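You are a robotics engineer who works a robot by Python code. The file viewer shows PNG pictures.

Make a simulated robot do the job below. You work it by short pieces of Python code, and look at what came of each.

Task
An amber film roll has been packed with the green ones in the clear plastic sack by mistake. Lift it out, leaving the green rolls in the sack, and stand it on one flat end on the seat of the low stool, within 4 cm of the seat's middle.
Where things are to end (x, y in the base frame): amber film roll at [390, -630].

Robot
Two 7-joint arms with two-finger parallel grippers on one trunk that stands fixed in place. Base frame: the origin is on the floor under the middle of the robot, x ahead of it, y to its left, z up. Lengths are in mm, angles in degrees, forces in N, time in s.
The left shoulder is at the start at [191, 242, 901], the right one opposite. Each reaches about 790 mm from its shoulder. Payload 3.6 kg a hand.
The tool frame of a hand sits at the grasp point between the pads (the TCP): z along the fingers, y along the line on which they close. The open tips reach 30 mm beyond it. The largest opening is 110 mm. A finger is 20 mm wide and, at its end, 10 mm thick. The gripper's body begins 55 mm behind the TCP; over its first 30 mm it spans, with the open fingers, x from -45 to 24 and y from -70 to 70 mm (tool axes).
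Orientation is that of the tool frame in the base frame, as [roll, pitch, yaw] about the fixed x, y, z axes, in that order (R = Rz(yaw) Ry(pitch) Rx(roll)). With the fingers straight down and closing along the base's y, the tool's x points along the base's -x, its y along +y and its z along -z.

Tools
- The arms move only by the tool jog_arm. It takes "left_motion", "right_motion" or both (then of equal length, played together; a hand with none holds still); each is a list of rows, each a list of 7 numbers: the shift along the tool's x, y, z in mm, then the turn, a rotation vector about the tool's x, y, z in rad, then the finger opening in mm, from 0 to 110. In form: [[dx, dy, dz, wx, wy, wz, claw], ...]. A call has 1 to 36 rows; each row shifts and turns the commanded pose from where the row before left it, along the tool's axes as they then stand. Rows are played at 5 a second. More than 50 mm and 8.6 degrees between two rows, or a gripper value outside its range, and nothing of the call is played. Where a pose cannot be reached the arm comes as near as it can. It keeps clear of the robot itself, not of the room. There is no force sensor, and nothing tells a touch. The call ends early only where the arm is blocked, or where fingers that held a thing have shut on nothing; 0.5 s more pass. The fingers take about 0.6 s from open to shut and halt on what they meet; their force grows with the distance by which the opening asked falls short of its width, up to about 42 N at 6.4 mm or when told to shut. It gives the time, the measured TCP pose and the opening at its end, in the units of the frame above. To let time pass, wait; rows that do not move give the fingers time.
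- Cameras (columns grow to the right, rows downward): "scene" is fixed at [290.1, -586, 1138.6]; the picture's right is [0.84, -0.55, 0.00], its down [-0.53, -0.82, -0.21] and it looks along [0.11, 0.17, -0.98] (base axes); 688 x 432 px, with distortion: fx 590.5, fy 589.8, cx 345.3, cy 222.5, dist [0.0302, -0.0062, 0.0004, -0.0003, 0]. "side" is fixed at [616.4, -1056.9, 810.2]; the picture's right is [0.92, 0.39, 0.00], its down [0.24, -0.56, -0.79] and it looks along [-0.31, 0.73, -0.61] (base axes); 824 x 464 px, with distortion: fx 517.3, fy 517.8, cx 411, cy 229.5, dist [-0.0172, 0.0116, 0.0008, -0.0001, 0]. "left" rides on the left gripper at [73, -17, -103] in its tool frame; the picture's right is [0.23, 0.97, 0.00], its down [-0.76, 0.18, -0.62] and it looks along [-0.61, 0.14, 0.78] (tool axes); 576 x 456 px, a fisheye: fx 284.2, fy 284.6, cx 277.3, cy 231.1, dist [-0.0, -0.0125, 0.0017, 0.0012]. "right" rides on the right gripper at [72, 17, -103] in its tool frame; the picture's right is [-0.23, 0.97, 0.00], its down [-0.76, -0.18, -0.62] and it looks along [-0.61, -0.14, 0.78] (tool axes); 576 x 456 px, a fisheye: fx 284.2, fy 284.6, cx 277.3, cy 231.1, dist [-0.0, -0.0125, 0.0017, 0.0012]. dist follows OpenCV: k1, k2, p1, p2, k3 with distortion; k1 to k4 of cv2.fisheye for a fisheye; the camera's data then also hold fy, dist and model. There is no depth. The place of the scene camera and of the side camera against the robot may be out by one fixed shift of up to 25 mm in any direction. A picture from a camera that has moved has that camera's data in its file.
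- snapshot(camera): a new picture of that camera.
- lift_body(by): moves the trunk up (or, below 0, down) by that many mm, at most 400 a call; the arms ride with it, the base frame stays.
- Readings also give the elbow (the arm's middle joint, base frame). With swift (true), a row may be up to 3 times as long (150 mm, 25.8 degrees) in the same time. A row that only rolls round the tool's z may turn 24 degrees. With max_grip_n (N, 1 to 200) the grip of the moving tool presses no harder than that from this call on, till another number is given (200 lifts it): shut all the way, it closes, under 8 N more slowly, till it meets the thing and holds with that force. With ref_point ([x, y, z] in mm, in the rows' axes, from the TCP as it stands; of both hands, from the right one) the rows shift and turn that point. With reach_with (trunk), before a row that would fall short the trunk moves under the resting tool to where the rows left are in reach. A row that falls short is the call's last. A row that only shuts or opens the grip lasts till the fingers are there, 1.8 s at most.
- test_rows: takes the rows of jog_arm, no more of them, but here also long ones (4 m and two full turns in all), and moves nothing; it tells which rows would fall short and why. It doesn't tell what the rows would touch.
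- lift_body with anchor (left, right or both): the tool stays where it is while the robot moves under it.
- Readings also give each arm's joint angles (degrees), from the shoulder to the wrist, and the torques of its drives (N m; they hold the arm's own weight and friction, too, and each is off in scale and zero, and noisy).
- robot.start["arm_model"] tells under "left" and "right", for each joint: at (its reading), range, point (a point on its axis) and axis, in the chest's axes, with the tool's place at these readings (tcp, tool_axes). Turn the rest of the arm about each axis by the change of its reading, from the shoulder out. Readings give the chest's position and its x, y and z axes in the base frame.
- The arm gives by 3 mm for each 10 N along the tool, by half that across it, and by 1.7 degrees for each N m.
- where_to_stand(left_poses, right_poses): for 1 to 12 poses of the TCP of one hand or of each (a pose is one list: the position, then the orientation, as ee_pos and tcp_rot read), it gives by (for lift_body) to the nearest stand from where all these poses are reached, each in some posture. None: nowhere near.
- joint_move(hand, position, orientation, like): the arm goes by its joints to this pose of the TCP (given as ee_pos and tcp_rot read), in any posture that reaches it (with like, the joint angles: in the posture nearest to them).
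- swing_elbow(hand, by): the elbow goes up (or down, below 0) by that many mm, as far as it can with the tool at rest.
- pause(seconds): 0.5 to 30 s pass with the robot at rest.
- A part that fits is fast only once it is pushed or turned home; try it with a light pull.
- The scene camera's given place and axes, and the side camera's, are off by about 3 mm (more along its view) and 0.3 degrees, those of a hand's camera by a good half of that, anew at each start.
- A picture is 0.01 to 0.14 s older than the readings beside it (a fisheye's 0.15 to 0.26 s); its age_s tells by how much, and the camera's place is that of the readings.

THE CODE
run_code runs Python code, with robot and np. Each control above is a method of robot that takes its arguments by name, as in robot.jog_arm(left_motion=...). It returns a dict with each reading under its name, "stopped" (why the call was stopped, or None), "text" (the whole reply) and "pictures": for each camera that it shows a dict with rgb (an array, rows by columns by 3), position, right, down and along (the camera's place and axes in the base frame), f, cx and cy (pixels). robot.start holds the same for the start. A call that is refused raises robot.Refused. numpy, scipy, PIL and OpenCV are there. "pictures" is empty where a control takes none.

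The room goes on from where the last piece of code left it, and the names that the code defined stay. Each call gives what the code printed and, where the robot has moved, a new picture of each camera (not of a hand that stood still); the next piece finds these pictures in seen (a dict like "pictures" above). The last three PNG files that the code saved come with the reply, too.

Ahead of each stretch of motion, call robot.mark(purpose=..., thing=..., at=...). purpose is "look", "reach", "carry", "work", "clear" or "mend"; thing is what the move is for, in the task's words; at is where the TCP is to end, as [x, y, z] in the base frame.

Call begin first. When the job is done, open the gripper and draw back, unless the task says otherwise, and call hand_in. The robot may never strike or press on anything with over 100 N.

Request:
begin()

```text
The code runs in /workdir/runs/start0.
t: 0.0
left_ee_pos: [411.5, -20.0, 467.5]
left_tcp_rot: [-180.0, -0.1, 180.0]
left_width: 110.1
left_joint angles: [29.1, -7.3, -46.3, 103.2, 48.3, -139.3, 98.3]
left_joint torques: [4.69, -7.04, -0.76, 5.72, 0.01, 0.01, -0.04]
left_elbow: [210.6, 181.9, 594.7]
right_ee_pos: [316.3, -401.4, 381.7]
right_tcp_rot: [-179.9, 0.1, -179.9]
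right_width: 109.9
right_joint angles: [-9.5, 55.9, -11.2, 111.5, 56.2, -68.8, 47.1]
right_joint torques: [0.04, 6.85, 3.49, 3.7, -0.06, 0.01, 0.06]
right_elbow: [102.1, -498.0, 742.9]
trunk travel left (down, up): [-24.0, 739.0]
chest position: [173.2, -0.5, 910.1]
chest axes: [[0.8754, 0.0005, -0.4833], [-0.0004, 1.0, 0.0002], [0.4833, 0.0, 0.8754]]
at 0 s; pictures: scene, right, left, side
```

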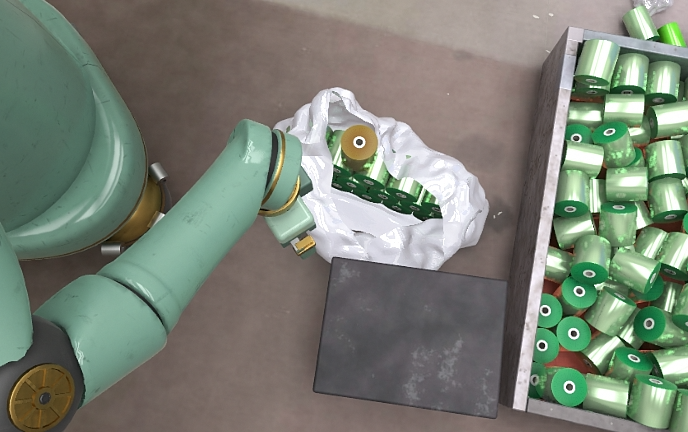

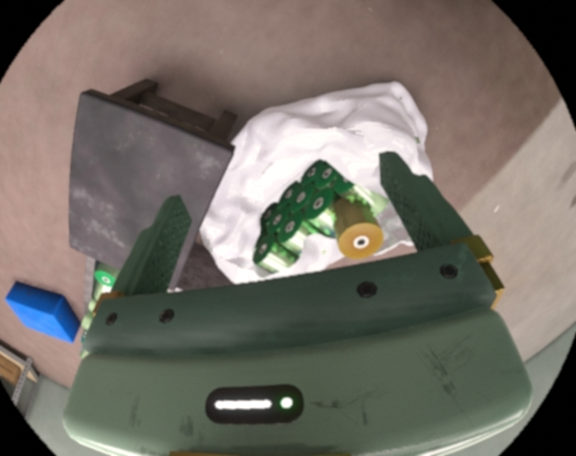

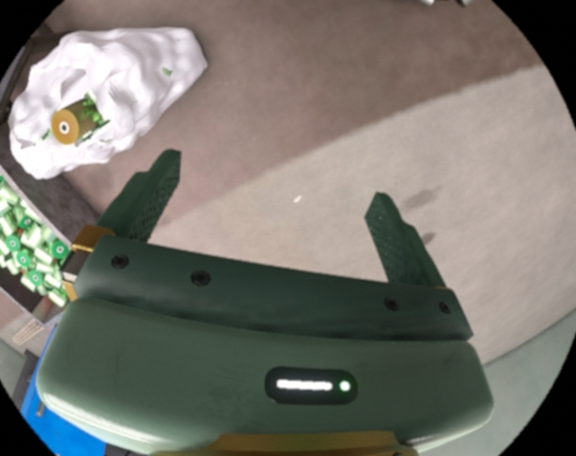

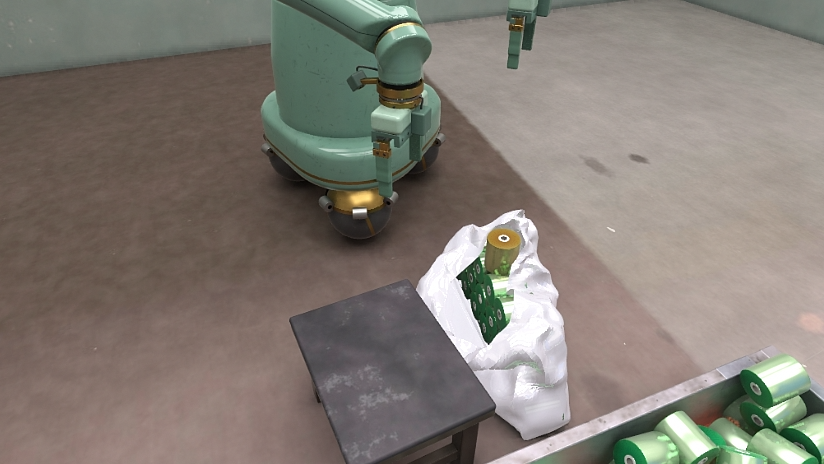

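```python
import cv2, numpy as np
from PIL import Image
P=robot.start['pictures']
for k,v in P.items():
    print(k,{a:b for a,b in v.items() if a!='rgb'})
print({k:v for k,v in robot.start.items() if k not in('pictures','text')})
def crop(p,box,s,name):
    im=Image.fromarray(np.asarray(p['rgb']).astype('uint8')).crop(box)
    im.resize((im.width*s,im.height*s),Image.BICUBIC).save(name)
crop(P['scene'],(290,80,450,240),6,'a.png')
crop(P['side'],(440,200,560,350),6,'b.png')
crop(P['right'],(240,140,420,290),6,'c.png')
```

```text
scene {'position': array([ 290.1, -586. , 1138.6]), 'right': array([ 0.8373, -0.5468,  0.    ]), 'down': array([-0.5348, -0.8189, -0.2081]), 'along': array([ 0.1138,  0.1743, -0.9781]), 'f': 590.5, 'cx': 345.3, 'cy': 222.5, 'fy': 589.8, 'dist': array([ 0.0302, -0.0062,  0.0004, -0.0003,  0.    ]), 'model': 'radial', 'age_s': 0.023}
right {'position': array([ 243.2, -384.8,  486.4]), 'right': array([ 2.240e-01,  9.746e-01, -9.000e-04]), 'down': array([ 0.7622, -0.1746,  0.6234]), 'along': array([ 0.6074, -0.1403, -0.7819]), 'f': 284.2, 'cx': 277.3, 'cy': 231.1, 'fy': 284.6, 'dist': array([-0.    , -0.0125,  0.0017,  0.0012]), 'model': 'fisheye', 'age_s': 0.23}
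left {'position': array([339.1, -36. , 572. ]), 'right': array([-2.279e-01,  9.737e-01,  6.000e-04]), 'down': array([0.7625, 0.1781, 0.622 ]), 'along': array([ 0.6054,  0.1422, -0.783 ]), 'f': 284.2, 'cx': 277.3, 'cy': 231.1, 'fy': 284.6, 'dist': array([-0.    , -0.0125,  0.0017,  0.0012]), 'model': 'fisheye', 'age_s': 0.195}
side {'position': array([  616.4, -1056.9,   810.2]), 'right': array([0.9208, 0.3902, 0.    ]), 'down': array([ 0.2382, -0.5622, -0.7919]), 'along': array([-0.309 ,  0.7292, -0.6106]), 'f': 517.3, 'cx': 411.0, 'cy': 229.5, 'fy': 517.8, 'dist': array([-0.0172,  0.0116,  0.0008, -0.0001,  0.    ]), 'model': 'radial', 'age_s': 0.028}
{'stopped': None, 't': 0.0, 'left_ee_pos': [411.5, -20.0, 467.5], 'left_tcp_rot': [-180.0, -0.1, 180.0], 'left_width': 110.1, 'left_joint angles': [29.1, -7.3, -46.3, 103.2, 48.3, -139.3, 98.3], 'left_joint torques': [4.69, -7.04, -0.76, 5.72, 0.01, 0.01, -0.04], 'left_elbow': [210.6, 181.9, 594.7], 'right_ee_pos': [316.3, -401.4, 381.7], 'right_tcp_rot': [-179.9, 0.1, -179.9], 'right_width': 109.9, 'right_joint angles': [-9.5, 55.9, -11.2, 111.5, 56.2, -68.8, 47.1], 'right_joint torques': [0.04, 6.85, 3.49, 3.7, -0.06, 0.01, 0.06], 'right_elbow': [102.1, -498.0, 742.9], 'trunk travel left (down, up)': [-24.0, 739.0], 'chest position': [173.2, -0.5, 910.1], 'chest axes': [[0.8754, 0.0005, -0.4833], [-0.0004, 1.0, 0.0002], [0.4833, 0.0, 0.8754]], 'arm_model': {'left': {'at': [29.06, -7.25, -46.25, 103.22, 48.34, -139.33, 98.35], 'range': [[-66.0, 170.0], [-23.0, 147.0], [-147.0, 147.0], [2.0, 144.0], [-164.0, 164.0], [-164.0, 164.0], [-172.0, 172.0]], 'point': [[19.4, 173.9, 0.0], [19.4, 241.9, 0.0], [64.5, 230.1, -81.1], [186.2, 181.6, -258.3], [243.7, 111.6, -224.5], [328.8, -19.4, -106.4], [355.3, -19.4, -154.5]], 'axis':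 [[-0.0001, -1.0, 0.0002], [0.8738, 0.0, 0.4863], [-0.4824, 0.1264, 0.8668], [-0.6737, -0.6859, -0.2749], [-0.4346, 0.6687, -0.6033], [-0.9918, 0.1253, 0.0244], [-0.4828, -0.0001, 0.8757]], 'slides': [False, False, False, False, False, False, False], 'tcp': [420.5, -19.4, -272.8], 'tool_axes': [[-0.8758, -0.0004, -0.4828], [-0.0004, 1.0, -0.0001], [0.4828, 0.0001, -0.8757]]}, 'right': {'at': [-9.48, 55.88, -11.17, 111.51, 56.17, -68.76, 47.12], 'range': [[-66.0, 170.0], [-23.0, 147.0], [-147.0, 147.0], [2.0, 144.0], [-164.0, 164.0], [-164.0, 164.0], [-172.0, 172.0]], 'point': [[19.3, -173.5, 0.1], [19.3, -241.5, 0.1], [10.7, -319.0, -51.7], [18.0, -496.7, -181.8], [109.4, -480.7, -208.9], [287.6, -401.5, -227.4], [314.1, -401.5, -275.5]], 'axis': [[-0.0001, -1.0, 0.0002], [-0.9864, 0.0001, 0.1642], [-0.0922, -0.828, -0.5532], [0.3244, -0.5502, 0.7695], [0.9097, 0.4045, -0.0943], [0.7979, -0.5884, -0.1306], [0.4832, -0.0006, -0.8755]], 'slides': [False, False, False, False, False, False, False], 'tcp': [379.4, -401.6, -393.7], 'tool_axes': [[-0.8755, -0.0018, -0.4832], [-0.0013, 1.0, -0.0013], [0.4832, -0.0006, -0.8755]]}}}
at 0 s; pictures: a.png, b.png, c.png
```

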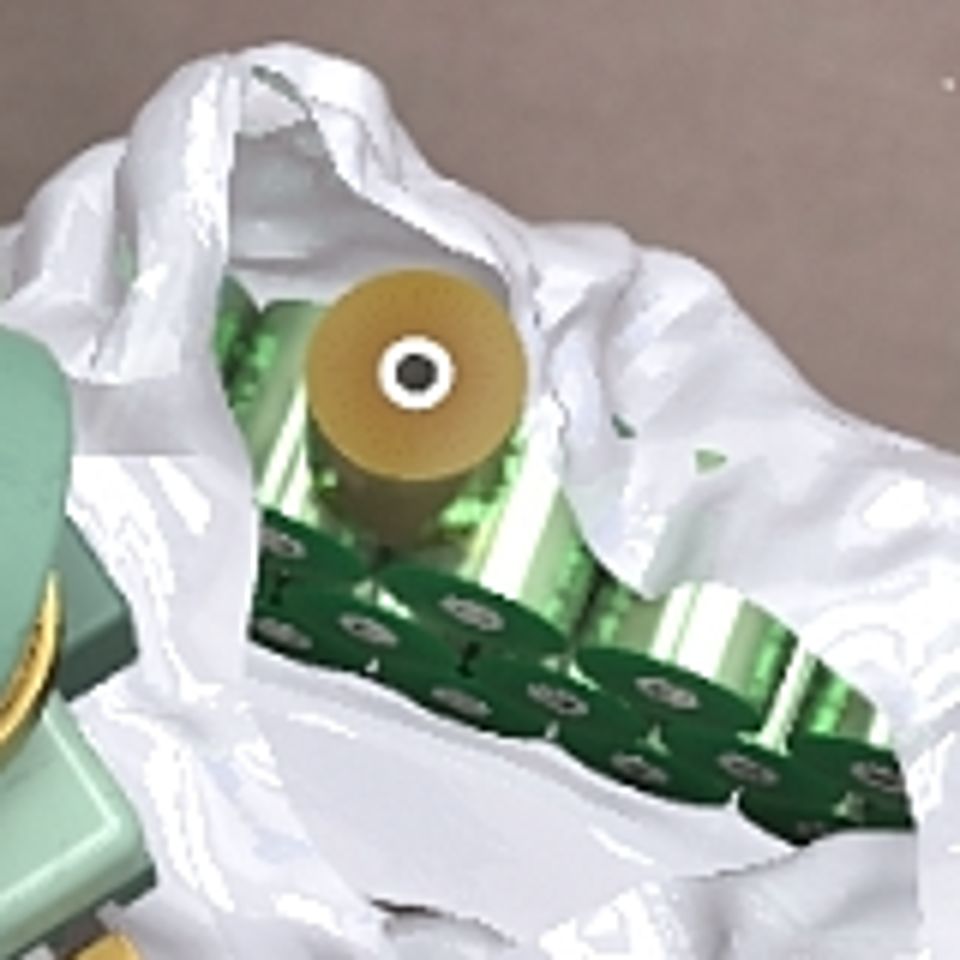

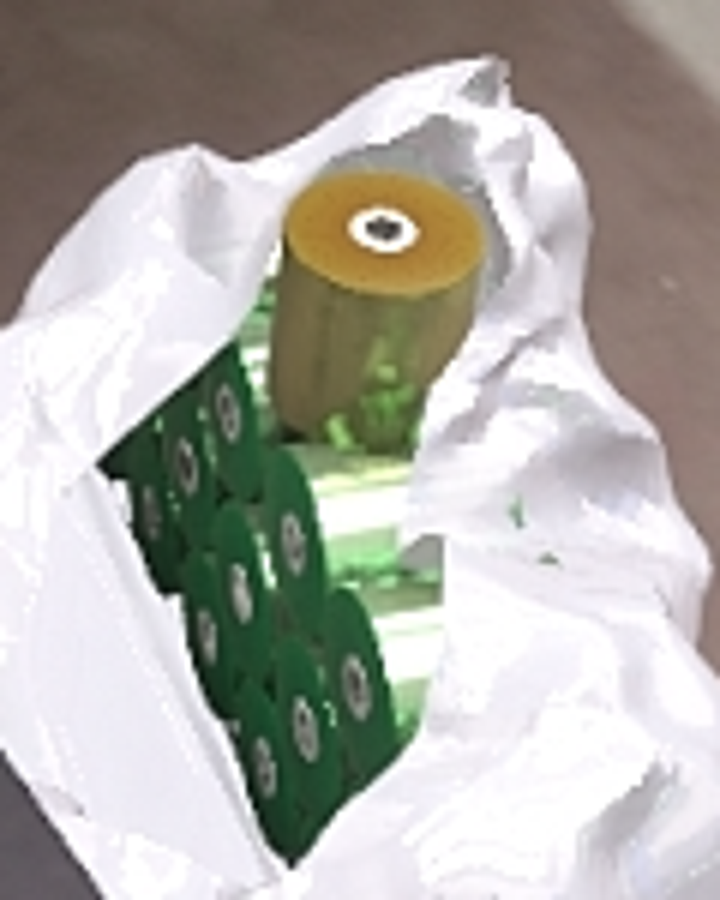

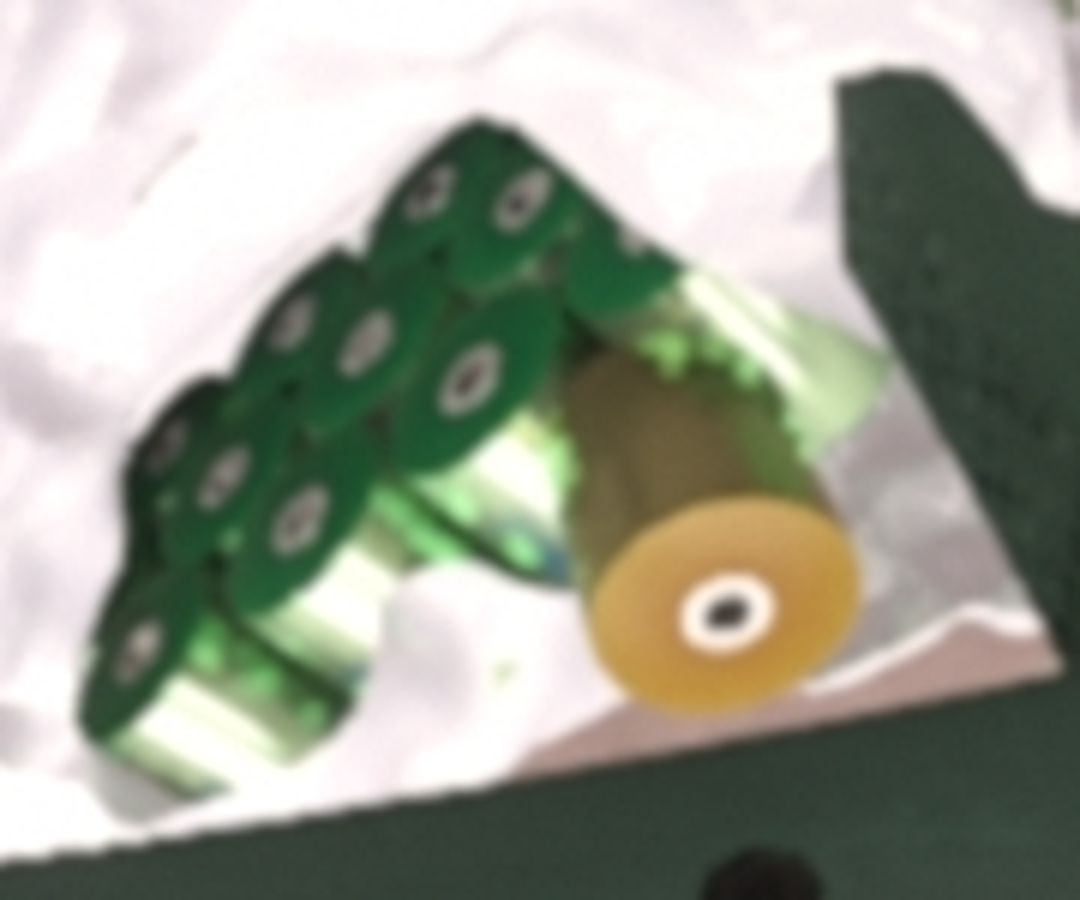

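```python
def K(p): return np.array([[p['f'],0,p['cx']],[0,p.get('fy',p['f']),p['cy']],[0,0,1.]])
def Rm(p):
    R=np.stack([p['right'],p['down'],p['along']],1).astype(float)
    u,s,vt=np.linalg.svd(R); return u@vt
def ray(p,uv):
    pt=np.array(uv,float).reshape(1,1,2)
    if p['model']=='fisheye': n=cv2.fisheye.undistortPoints(pt,K(p),np.array(p['dist'],float))
    else: n=cv2.undistortPoints(pt,K(p),np.array(p['dist'],float))
    d=Rm(p)@np.r_[n.ravel(),1]; return np.array(p['position'],float),d/np.linalg.norm(d)
def proj(p,X):
    X=np.atleast_2d(np.array(X,float)); c=(X-p['position'])@Rm(p)
    if p['model']=='fisheye': uv,_=cv2.fisheye.projectPoints(c.reshape(-1,1,3),np.zeros(3),np.zeros(3),K(p),np.array(p['dist'],float))
    else: uv,_=cv2.projectPoints(c.reshape(-1,1,3),np.zeros(3),np.zeros(3),K(p),np.array(p['dist'],float))
    return uv.reshape(-1,2)
def tri(obs):
    A=np.zeros((3,3));b=np.zeros(3);rs=[ray(p,uv) for p,uv in obs]
    for o,d in rs:
        M=np.eye(3)-np.outer(d,d);A+=M;b+=M@o
    X=np.linalg.solve(A,b)
    return X.round(1),[round(float(np.linalg.norm(np.cross(X-o,d))),1) for o,d in rs]
def onz(p,uv,z):
    o,d=ray(p,uv);return o+d*(z-o[2])/d[2]
def un(box,s,x,y): return (box[0]+(x+.5)/s-.5,box[1]+(y+.5)/s-.5)
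sc=un((290,80),6,415,373); sd=un((440,200),6,383,229); rt=un((240,140),6,728,612)
print(sc,sd,rt)
crop(P['left'],(20,70,140,170),8,'a.png')
crop(P['scene'],(300,240,530,432),4,'b.png')
crop(P['side'],(280,260,520,464),4,'c.png')
print(tri([(P['scene'],sc),(P['side'],sd)]))
print(tri([(P['right'],rt),(P['left'],(64,127))]))
print(tri([(P['scene'],sc),(P['side'],sd),(P['right'],rt),(P['left'],(64,127))]))
```

```text
(358.75, 141.75) (503.4166666666667, 237.75) (360.9166666666667, 241.58333333333331)
(array([ 486.4, -324.9,  232.9]), [0.3, 0.3])
(array([ 488.3, -332.8,  221.7]), [0.5, 0.5])
(array([ 485.4, -327.5,  230.1]), [3.7, 3.7, 7.4, 1.8])
at 0 s; pictures: a.png, b.png, c.png
```

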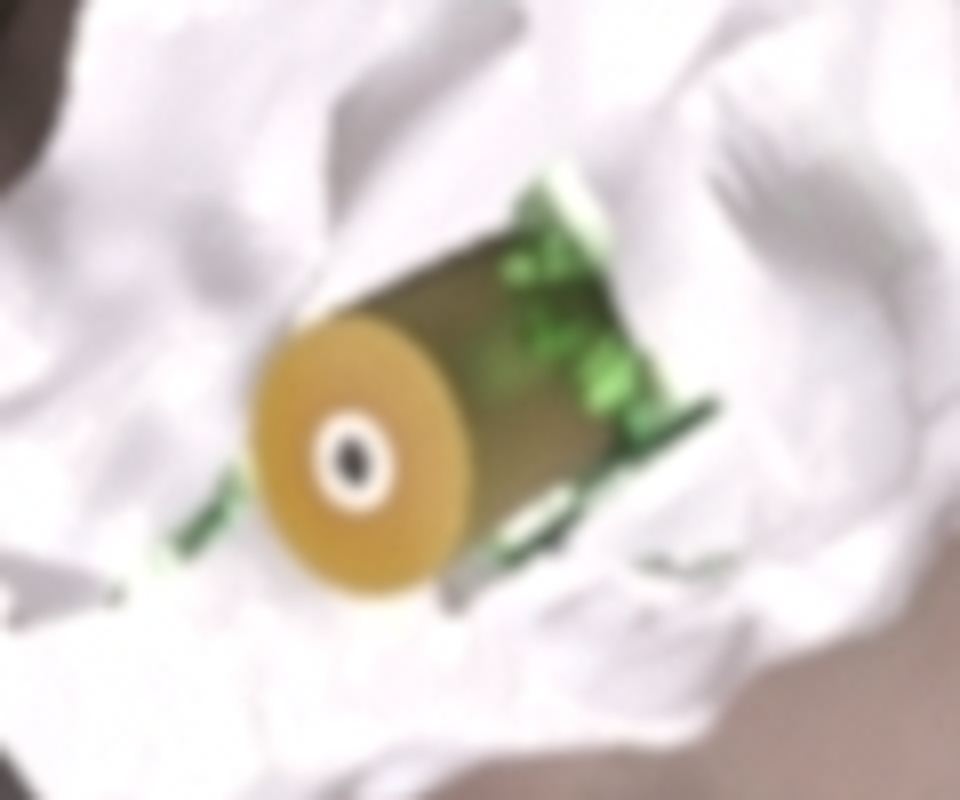

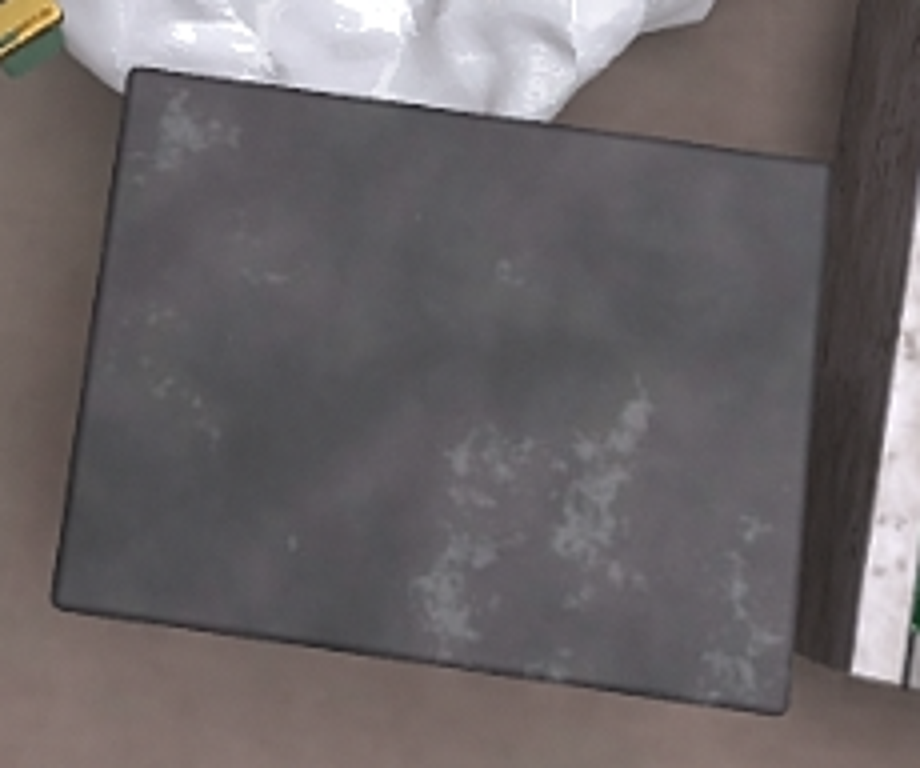

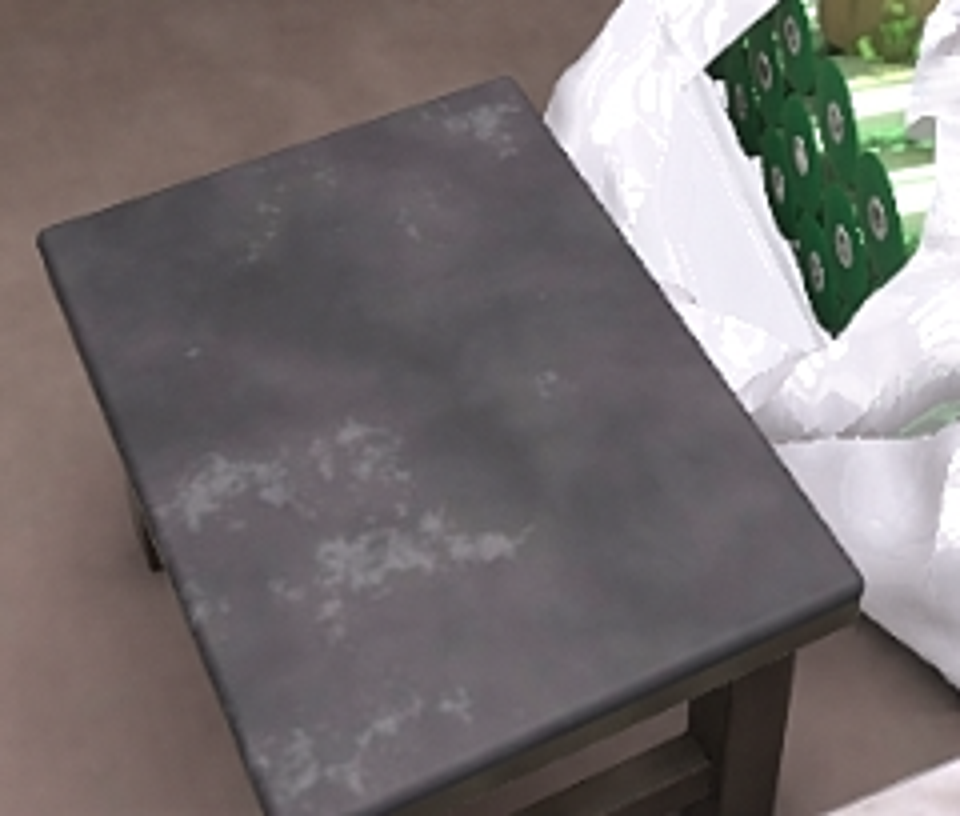

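```python
S,D,Rr,L=P['scene'],P['side'],P['right'],P['left']
cs=[un((300,240),4,*c) for c in [(130,69),(55,606),(829,163),(786,714)]]
ds=[un((280,260),4,*c) for c in [(509,75),(38,235),(865,585)]]
for a,b in zip(cs,ds): print(tri([(S,a),(D,b)]))
print('spots',tri([(S,un((300,240),4,292,543)),(D,un((280,260),4,193,352))]),tri([(S,un((300,240),4,505,268)),(D,un((280,260),4,545,379))]))
# green roll ends
gs=[(472,612),(667,692),(368,628),(556,699),(460,700),(747,768),(637,768)]
gd=[(293,545),(357,686),(241,594),(305,729),(206,635),(0,0),(263,768)]
gr=[(470,378),(301,520),(366,345),(222,477),(291,323),(0,0),(165,447)]
for a,b,c in zip(gs,gd,gr):
    if b==(0,0): continue
    a=un((290,80),6,*a);b=un((440,200),6,*b);c=un((240,140),6,*c)
    X,e=tri([(S,a),(D,b)]);o,d=ray(Rr,c)
    print(X,e,(o+d*np.dot(X-o,d)-X).round(1))
crop(Rr,(50,60,270,300),4,'a.png')
crop(D,(340,60,460,210),6,'b.png')
crop(S,(240,170,340,270),8,'c.png')
```

```text
(array([ 351.9, -453.3,  194.9]), [0.9, 0.9])
(array([ 215.1, -612.1,  194.8]), [1.5, 1.5])
(array([ 563.4, -638.1,  197.1]), [0.2, 0.2])
spots (array([ 304.2, -642.3,  199.2]), [1.5, 1.5]) (array([ 431.4, -601.8,  199.4]), [0.1, 0.1])
[ 480.1 -368.4  138.8] [0.3, 0.3] [-3.7 -8.9 -2.7]
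[ 514.  -419.9  140.9] [0.1, 0.1] [-5.1 -6.5 -3.1]
[ 460.4 -343.9   87.1] [0.3, 0.3] [ 21.6 -58.3  16.1]
[ 496.  -394.6   89.2] [0.0, 0.0] [ 15.4 -53.4  19.9]
[ 463.8 -385.   109.9] [4.4, 4.4] [  1.  -34.2   3.8]
[ 496.1 -431.5  111.1] [4.4, 4.4] [ -2.1 -28.    4.2]
at 0 s; pictures: a.png, b.png, c.png
```

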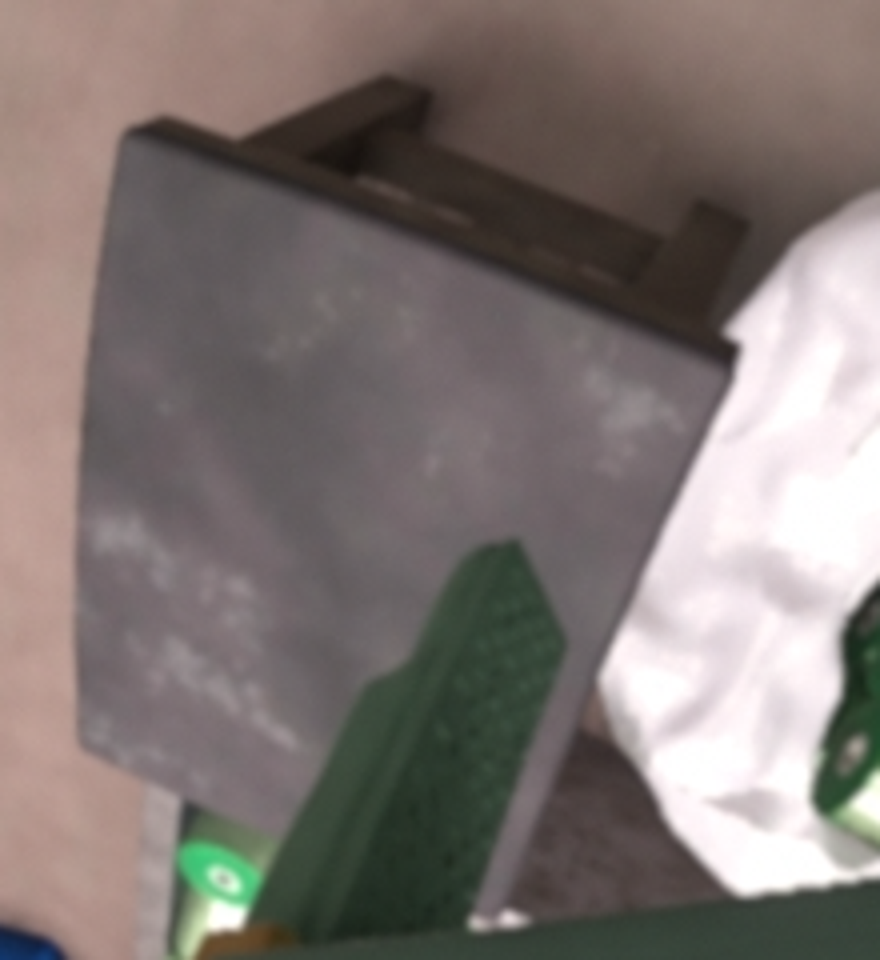

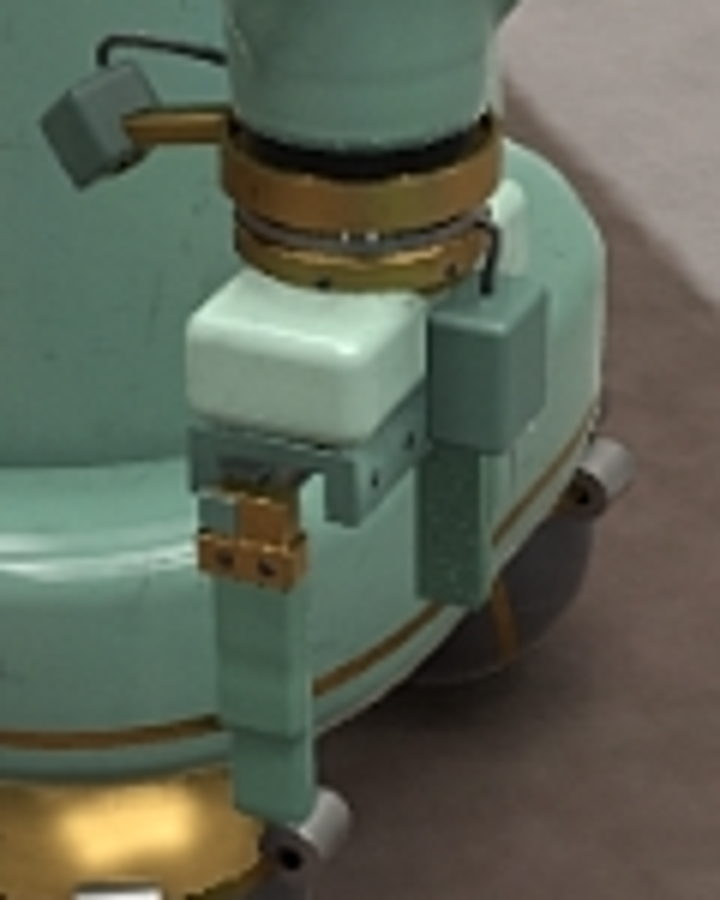

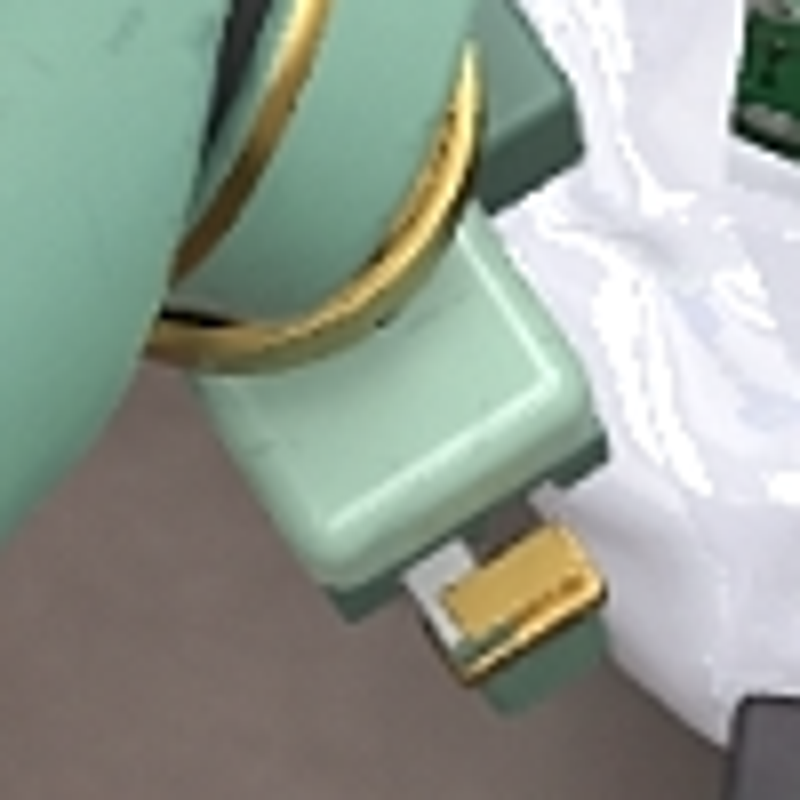

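```python
from scipy.optimize import least_squares
from scipy.spatial.transform import Rotation as Rot
pts=[(np.array([486.4,-324.9,232.9]),Rr,rt),(np.array([486.4,-324.9,232.9]),L,un((20,70),8,353,461)),
(np.array([351.9,-453.3,196]),Rr,un((50,60),4,733,372)),(np.array([215.1,-612.1,196]),Rr,un((50,60),4,124,133)),
(np.array([480.1,-368.4,138.8]),Rr,un((240,140),6,470,378)),(np.array([514.,-419.9,140.9]),Rr,un((240,140),6,301,520)),
(np.array([304.2,-642.3,199.2]),Rr,un((50,60),4,168,403))]
tips=[(np.array([316.3,-464,351.7]),D,un((340,60),6,272,820)),(np.array([316.3,-346.4,351.7]),D,un((340,60),6,450,602))]
def res(s):
    r=[]
    for X,p,uv in pts:
        o,d=ray(p,uv);r+=list(np.cross(X+s-o,d))
    for X,p,uv in tips:
        o,d=ray(p,uv);r+=list(np.cross(X-s-o,d))
    return np.array(r)
r=least_squares(res,np.zeros(3));print(r.x,res(r.x).reshape(-1,3).round(1))
shift=r.x
def sh(p):
    q=dict(p);q['position']=p['position']+shift;return q
S2,D2=sh(S),sh(D)
top=tri([(S2,sc),(D2,sd),(Rr,rt),(L,un((20,70),8,353,461))]);print(top)
top=top[0]
# rim
for p,box,s,es in [(S2,(290,80),6,[(306,373),(526,373),(415,268),(415,481)]),(D2,(440,200),6,[(284,228),(486,236),(383,170),(383,294)]),(Rr,(240,140),6,[(594,625),(862,585),(750,495),(710,715)]),(L,(20,70),8,[(250,430),(473,490),(345,315),(380,597)])]:
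    print([round(float(np.linalg.norm(onz(p,un(box,s,*e),top[2])-top)),1) for e in es])
print([onz(S2,c,198+shift[2]).round() for c in cs],np.mean([onz(S2,c,198+shift[2]) for c in cs],0))
```

```text
[ 0.52717925 -7.93721078 -9.30651461] [[-0.4 -0.2 -0.4]
 [ 1.  -0.3  0.7]
 [-1.  -1.1 -0.1]
 [-0.3 -1.9  1.5]
 [-0.7 -0.1 -0.5]
 [ 0.5  0.7  0.3]
 [ 2.3 -0.3  0.7]
 [-1.4 -1.7 -1.4]
 [ 0.5 -1.2 -2.3]]
(array([ 487.3, -332.7,  223.1]), [0.1, 0.7, 0.7, 0.7])
[29.5, 29.8, 30.1, 30.3]
[30.2, 29.8, 29.7, 30.2]
[29.4, 29.2, 30.2, 30.5]
[28.0, 31.9, 29.4, 29.0]
[array([ 351., -462.,  189.]), array([ 215., -621.,  189.]), array([ 564., -646.,  189.]), array([ 426., -805.,  189.])] [ 388.85775253 -633.47338515  188.69348539]
at 0 s; pictures: none, as the robot has not moved
```

```python
def Rof(rpy): return Rot.from_euler('xyz',rpy,degrees=True)
def rows_to(p0,R0,wps):
    rows=[];p=np.array(p0,float);R=R0
    for q,Q,w in wps:
        q=np.array(q,float)
        rows.append([*map(float,R.inv().apply(q-p)),*map(float,(R.inv()*Q).as_rotvec()),float(w)]);p=q;R=Q
    return rows
st=robot.start
p0=np.array(st['right_ee_pos']);R0=Rof(st['right_tcp_rot'])
Rd=Rof([180,0,180])
print(robot.test_rows(right_motion=rows_to(p0,R0,[([487,-333,290],Rd,90),([487,-333,213],Rd,90),([487,-333,300],Rd,60),([390,-630,290],Rd,60),([390,-630,243],Rd,60)]))['text'])
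print(robot.where_to_stand(right_poses=[[487,-333,213,180,0,180],[390,-630,243,180,0,180]])['text'])
def overlay(p,box,s,curves,name):
    im=Image.fromarray(np.asarray(p['rgb']).astype('uint8')).crop(box);im=np.array(im.resize((im.width*s,im.height*s),Image.BICUBIC))
    for c,col in curves:
        for u,v in proj(p,c):
            cv2.circle(im,(int((u+.5-box[0])*s),int((v+.5-box[1])*s)),1,col,-1)
    Image.fromarray(im).save(name)
t=np.linspace(0,2*np.pi,60)
def circ(c,r=30): return np.array(c)+np.c_[r*np.cos(t),r*np.sin(t),0*t]
def rect(c,a,b): return np.array([np.array(c)+[x,y,0] for x in np.linspace(-a,a,12) for y in(-b,b)]+[np.array(c)+[x,y,0] for y in np.linspace(-b,b,6) for x in(-a,a)])
cv=[(circ(top),(255,0,0)),(circ(top-[0,0,65]),(0,0,255)),(rect(top+[0,47,-40],10,5),(255,0,255)),(rect(top+[0,-47,-40],10,5),(255,0,255))]
overlay(S2,(310,90,410,190),9,cv,'a.png');overlay(D2,(460,205,550,305),9,cv,'b.png');overlay(Rr,(300,170,400,270),9,cv,'c.png')
```

```text
right hand would fall short: row 4, 5 (row 4: the arm is stretched; short by 9.0 mm and 0.0 degrees; no clear posture reaches the last pose from here; with reach_with the robot looks for a place from which the rows are in reach)
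by: None
at 0 s; pictures: scene, side, a.png, b.png, c.png
```

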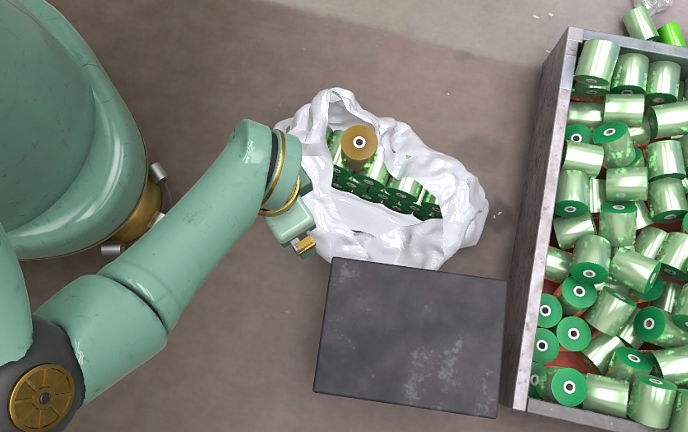

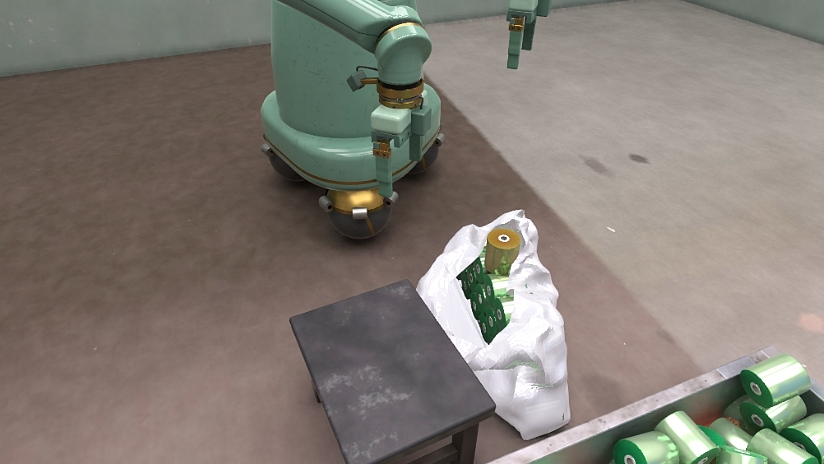

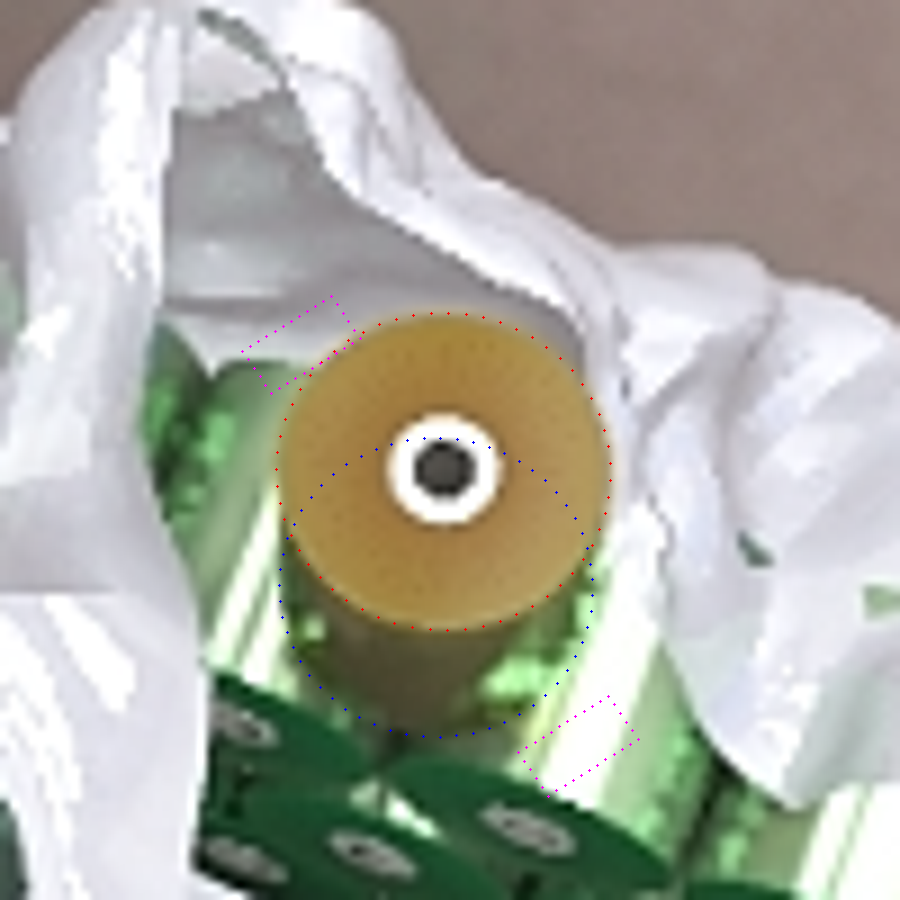

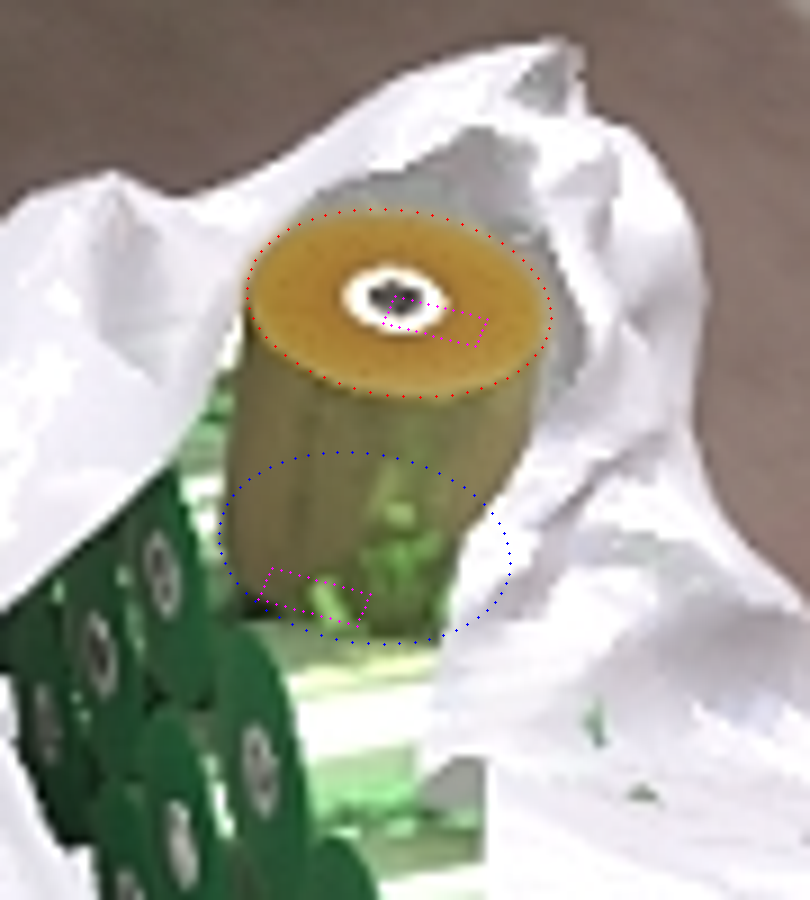

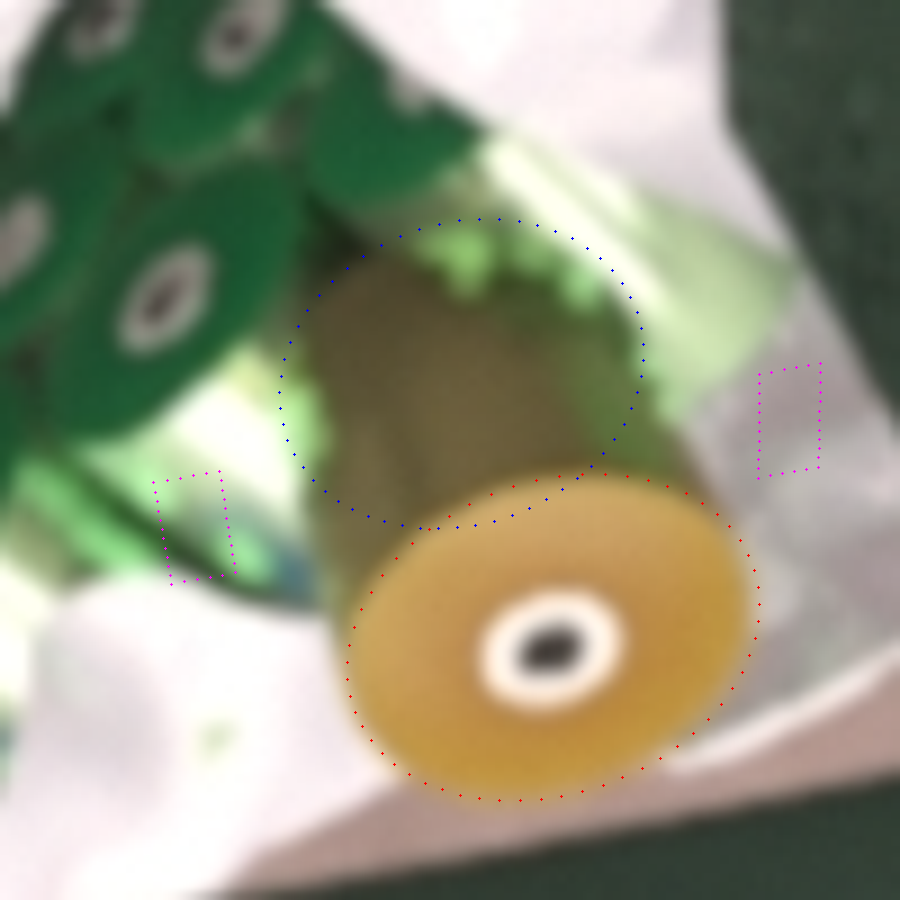

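```python
def Rg(lean,yaw): return Rot.from_euler('z',yaw,degrees=True)*Rot.from_euler('y',-lean,degrees=True)*Rd
print(Rg(20,0).as_matrix().round(2))
for lean in (15,20,25,30):
  for yaw in (-45,-60):
    A=Rg(lean,0);B=Rg(lean,yaw)
    print(lean,yaw,robot.test_rows(right_motion=rows_to(p0,R0,[([487,-333,290],A,90),([487,-333,208],A,90),([487,-333,300],A,60),([390,-631,290],B,60),([390,-631,238],B,60),([390,-631,225],B,60)]))['text'])
```

```text
[[-0.94  0.    0.34]
 [ 0.    1.    0.  ]
 [-0.34  0.   -0.94]]
15 -45 right hand would fall short: row 5, 6 (row 5: the arm is stretched; short by 21.0 mm and 0.0 degrees; no clear posture reaches the last pose from here; with reach_with the robot looks for a place from which the rows are in reach)
15 -60 right hand would fall short: row 5, 6 (row 5: the arm is stretched; short by 17.0 mm and 0.0 degrees; no clear posture reaches the last pose from here; with reach_with the robot looks for a place from which the rows are in reach)
20 -45 right hand would fall short: row 5, 6 (row 5: the arm is stretched; short by 13.0 mm and 0.0 degrees; no clear posture reaches the last pose from here; with reach_with the robot looks for a place from which the rows are in reach)
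20 -60 right hand would fall short: row 5, 6 (row 5: the arm is stretched; short by 9.0 mm and 0.0 degrees; no clear posture reaches the last pose from here; with reach_with the robot looks for a place from which the rows are in reach)
25 -45 right hand would fall short: row 5, 6 (row 5: the arm is stretched; short by 8.0 mm and 0.0 degrees; no clear posture reaches the last pose from here; with reach_with the robot looks for a place from which the rows are in reach)
25 -60 right hand would fall short: row 5, 6 (row 5: the arm is stretched; short by 5.0 mm and 0.0 degrees; no clear posture reaches the last pose from here; with reach_with the robot looks for a place from which the rows are in reach)
30 -45 right hand would fall short: row 5, 6 (row 5: the arm is stretched; short by 13.0 mm and 0.0 degrees; no clear posture reaches the last pose from here; with reach_with the robot looks for a place from which the rows are in reach)
30 -60 right hand would fall short: row 6 (row 6: the arm is stretched; short by 14.0 mm and 0.0 degrees; no clear posture reaches the last pose from here; with reach_with the robot looks for a place from which the rows are in reach)
at 0 s; pictures: scene, side
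```

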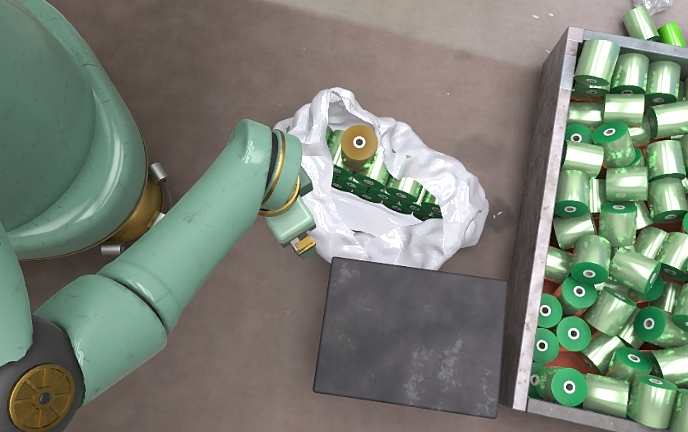

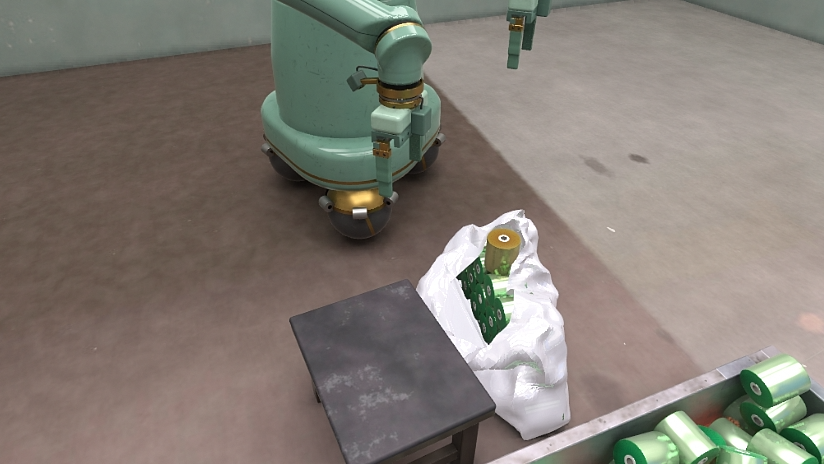

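```python
def pose(p,R): return [*map(float,p),*map(float,R.as_euler('xyz',degrees=True))]
for lean in (20,25,30,35):
  for z in (240,232,225):
    print(lean,z,robot.where_to_stand(right_poses=[pose([487,-333,210],Rg(lean,0)),pose([390,-630,z],Rg(lean,-63))])['text'])
for lean in (30,35):
    A=Rg(lean,0);B=Rg(lean,-63)
    print(lean,robot.test_rows(right_motion=rows_to(p0,R0,[([487,-333,290],A,90),([487,-333,208],A,90),([487,-333,300],A,60),([388,-627,290],B,60)]+[([388,-627,z],B,60) for z in (244,240,236,232,228,224)]))['text'])
crop(S,(260,70,500,280),4,'a.png');crop(D,(400,195,590,400),5,'b.png');crop(L,(0,10,220,190),4,'c.png')
```

```text
20 240 by: None
20 232 by: None
20 225 by: None
25 240 by: None
25 232 by: None
25 225 by: None
30 240 by: None
30 232 by: None
30 225 by: None
35 240 by: None
35 232 by: None
35 225 by: None
30 right hand would fall short: row 8, 9, 10 (row 8: the arm is stretched; short by 4.0 mm and 0.0 degrees; no clear posture reaches the last pose from here; with reach_with the robot looks for a place from which the rows are in reach)
35 right hand would fall short: row 8, 9, 10 (row 8: the arm is stretched; short by 4.0 mm and 0.0 degrees; no clear posture reaches the last pose from here; with reach_with the robot looks for a place from which the rows are in reach)
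at 0 s; pictures: scene, side, a.png, b.png, c.png
```

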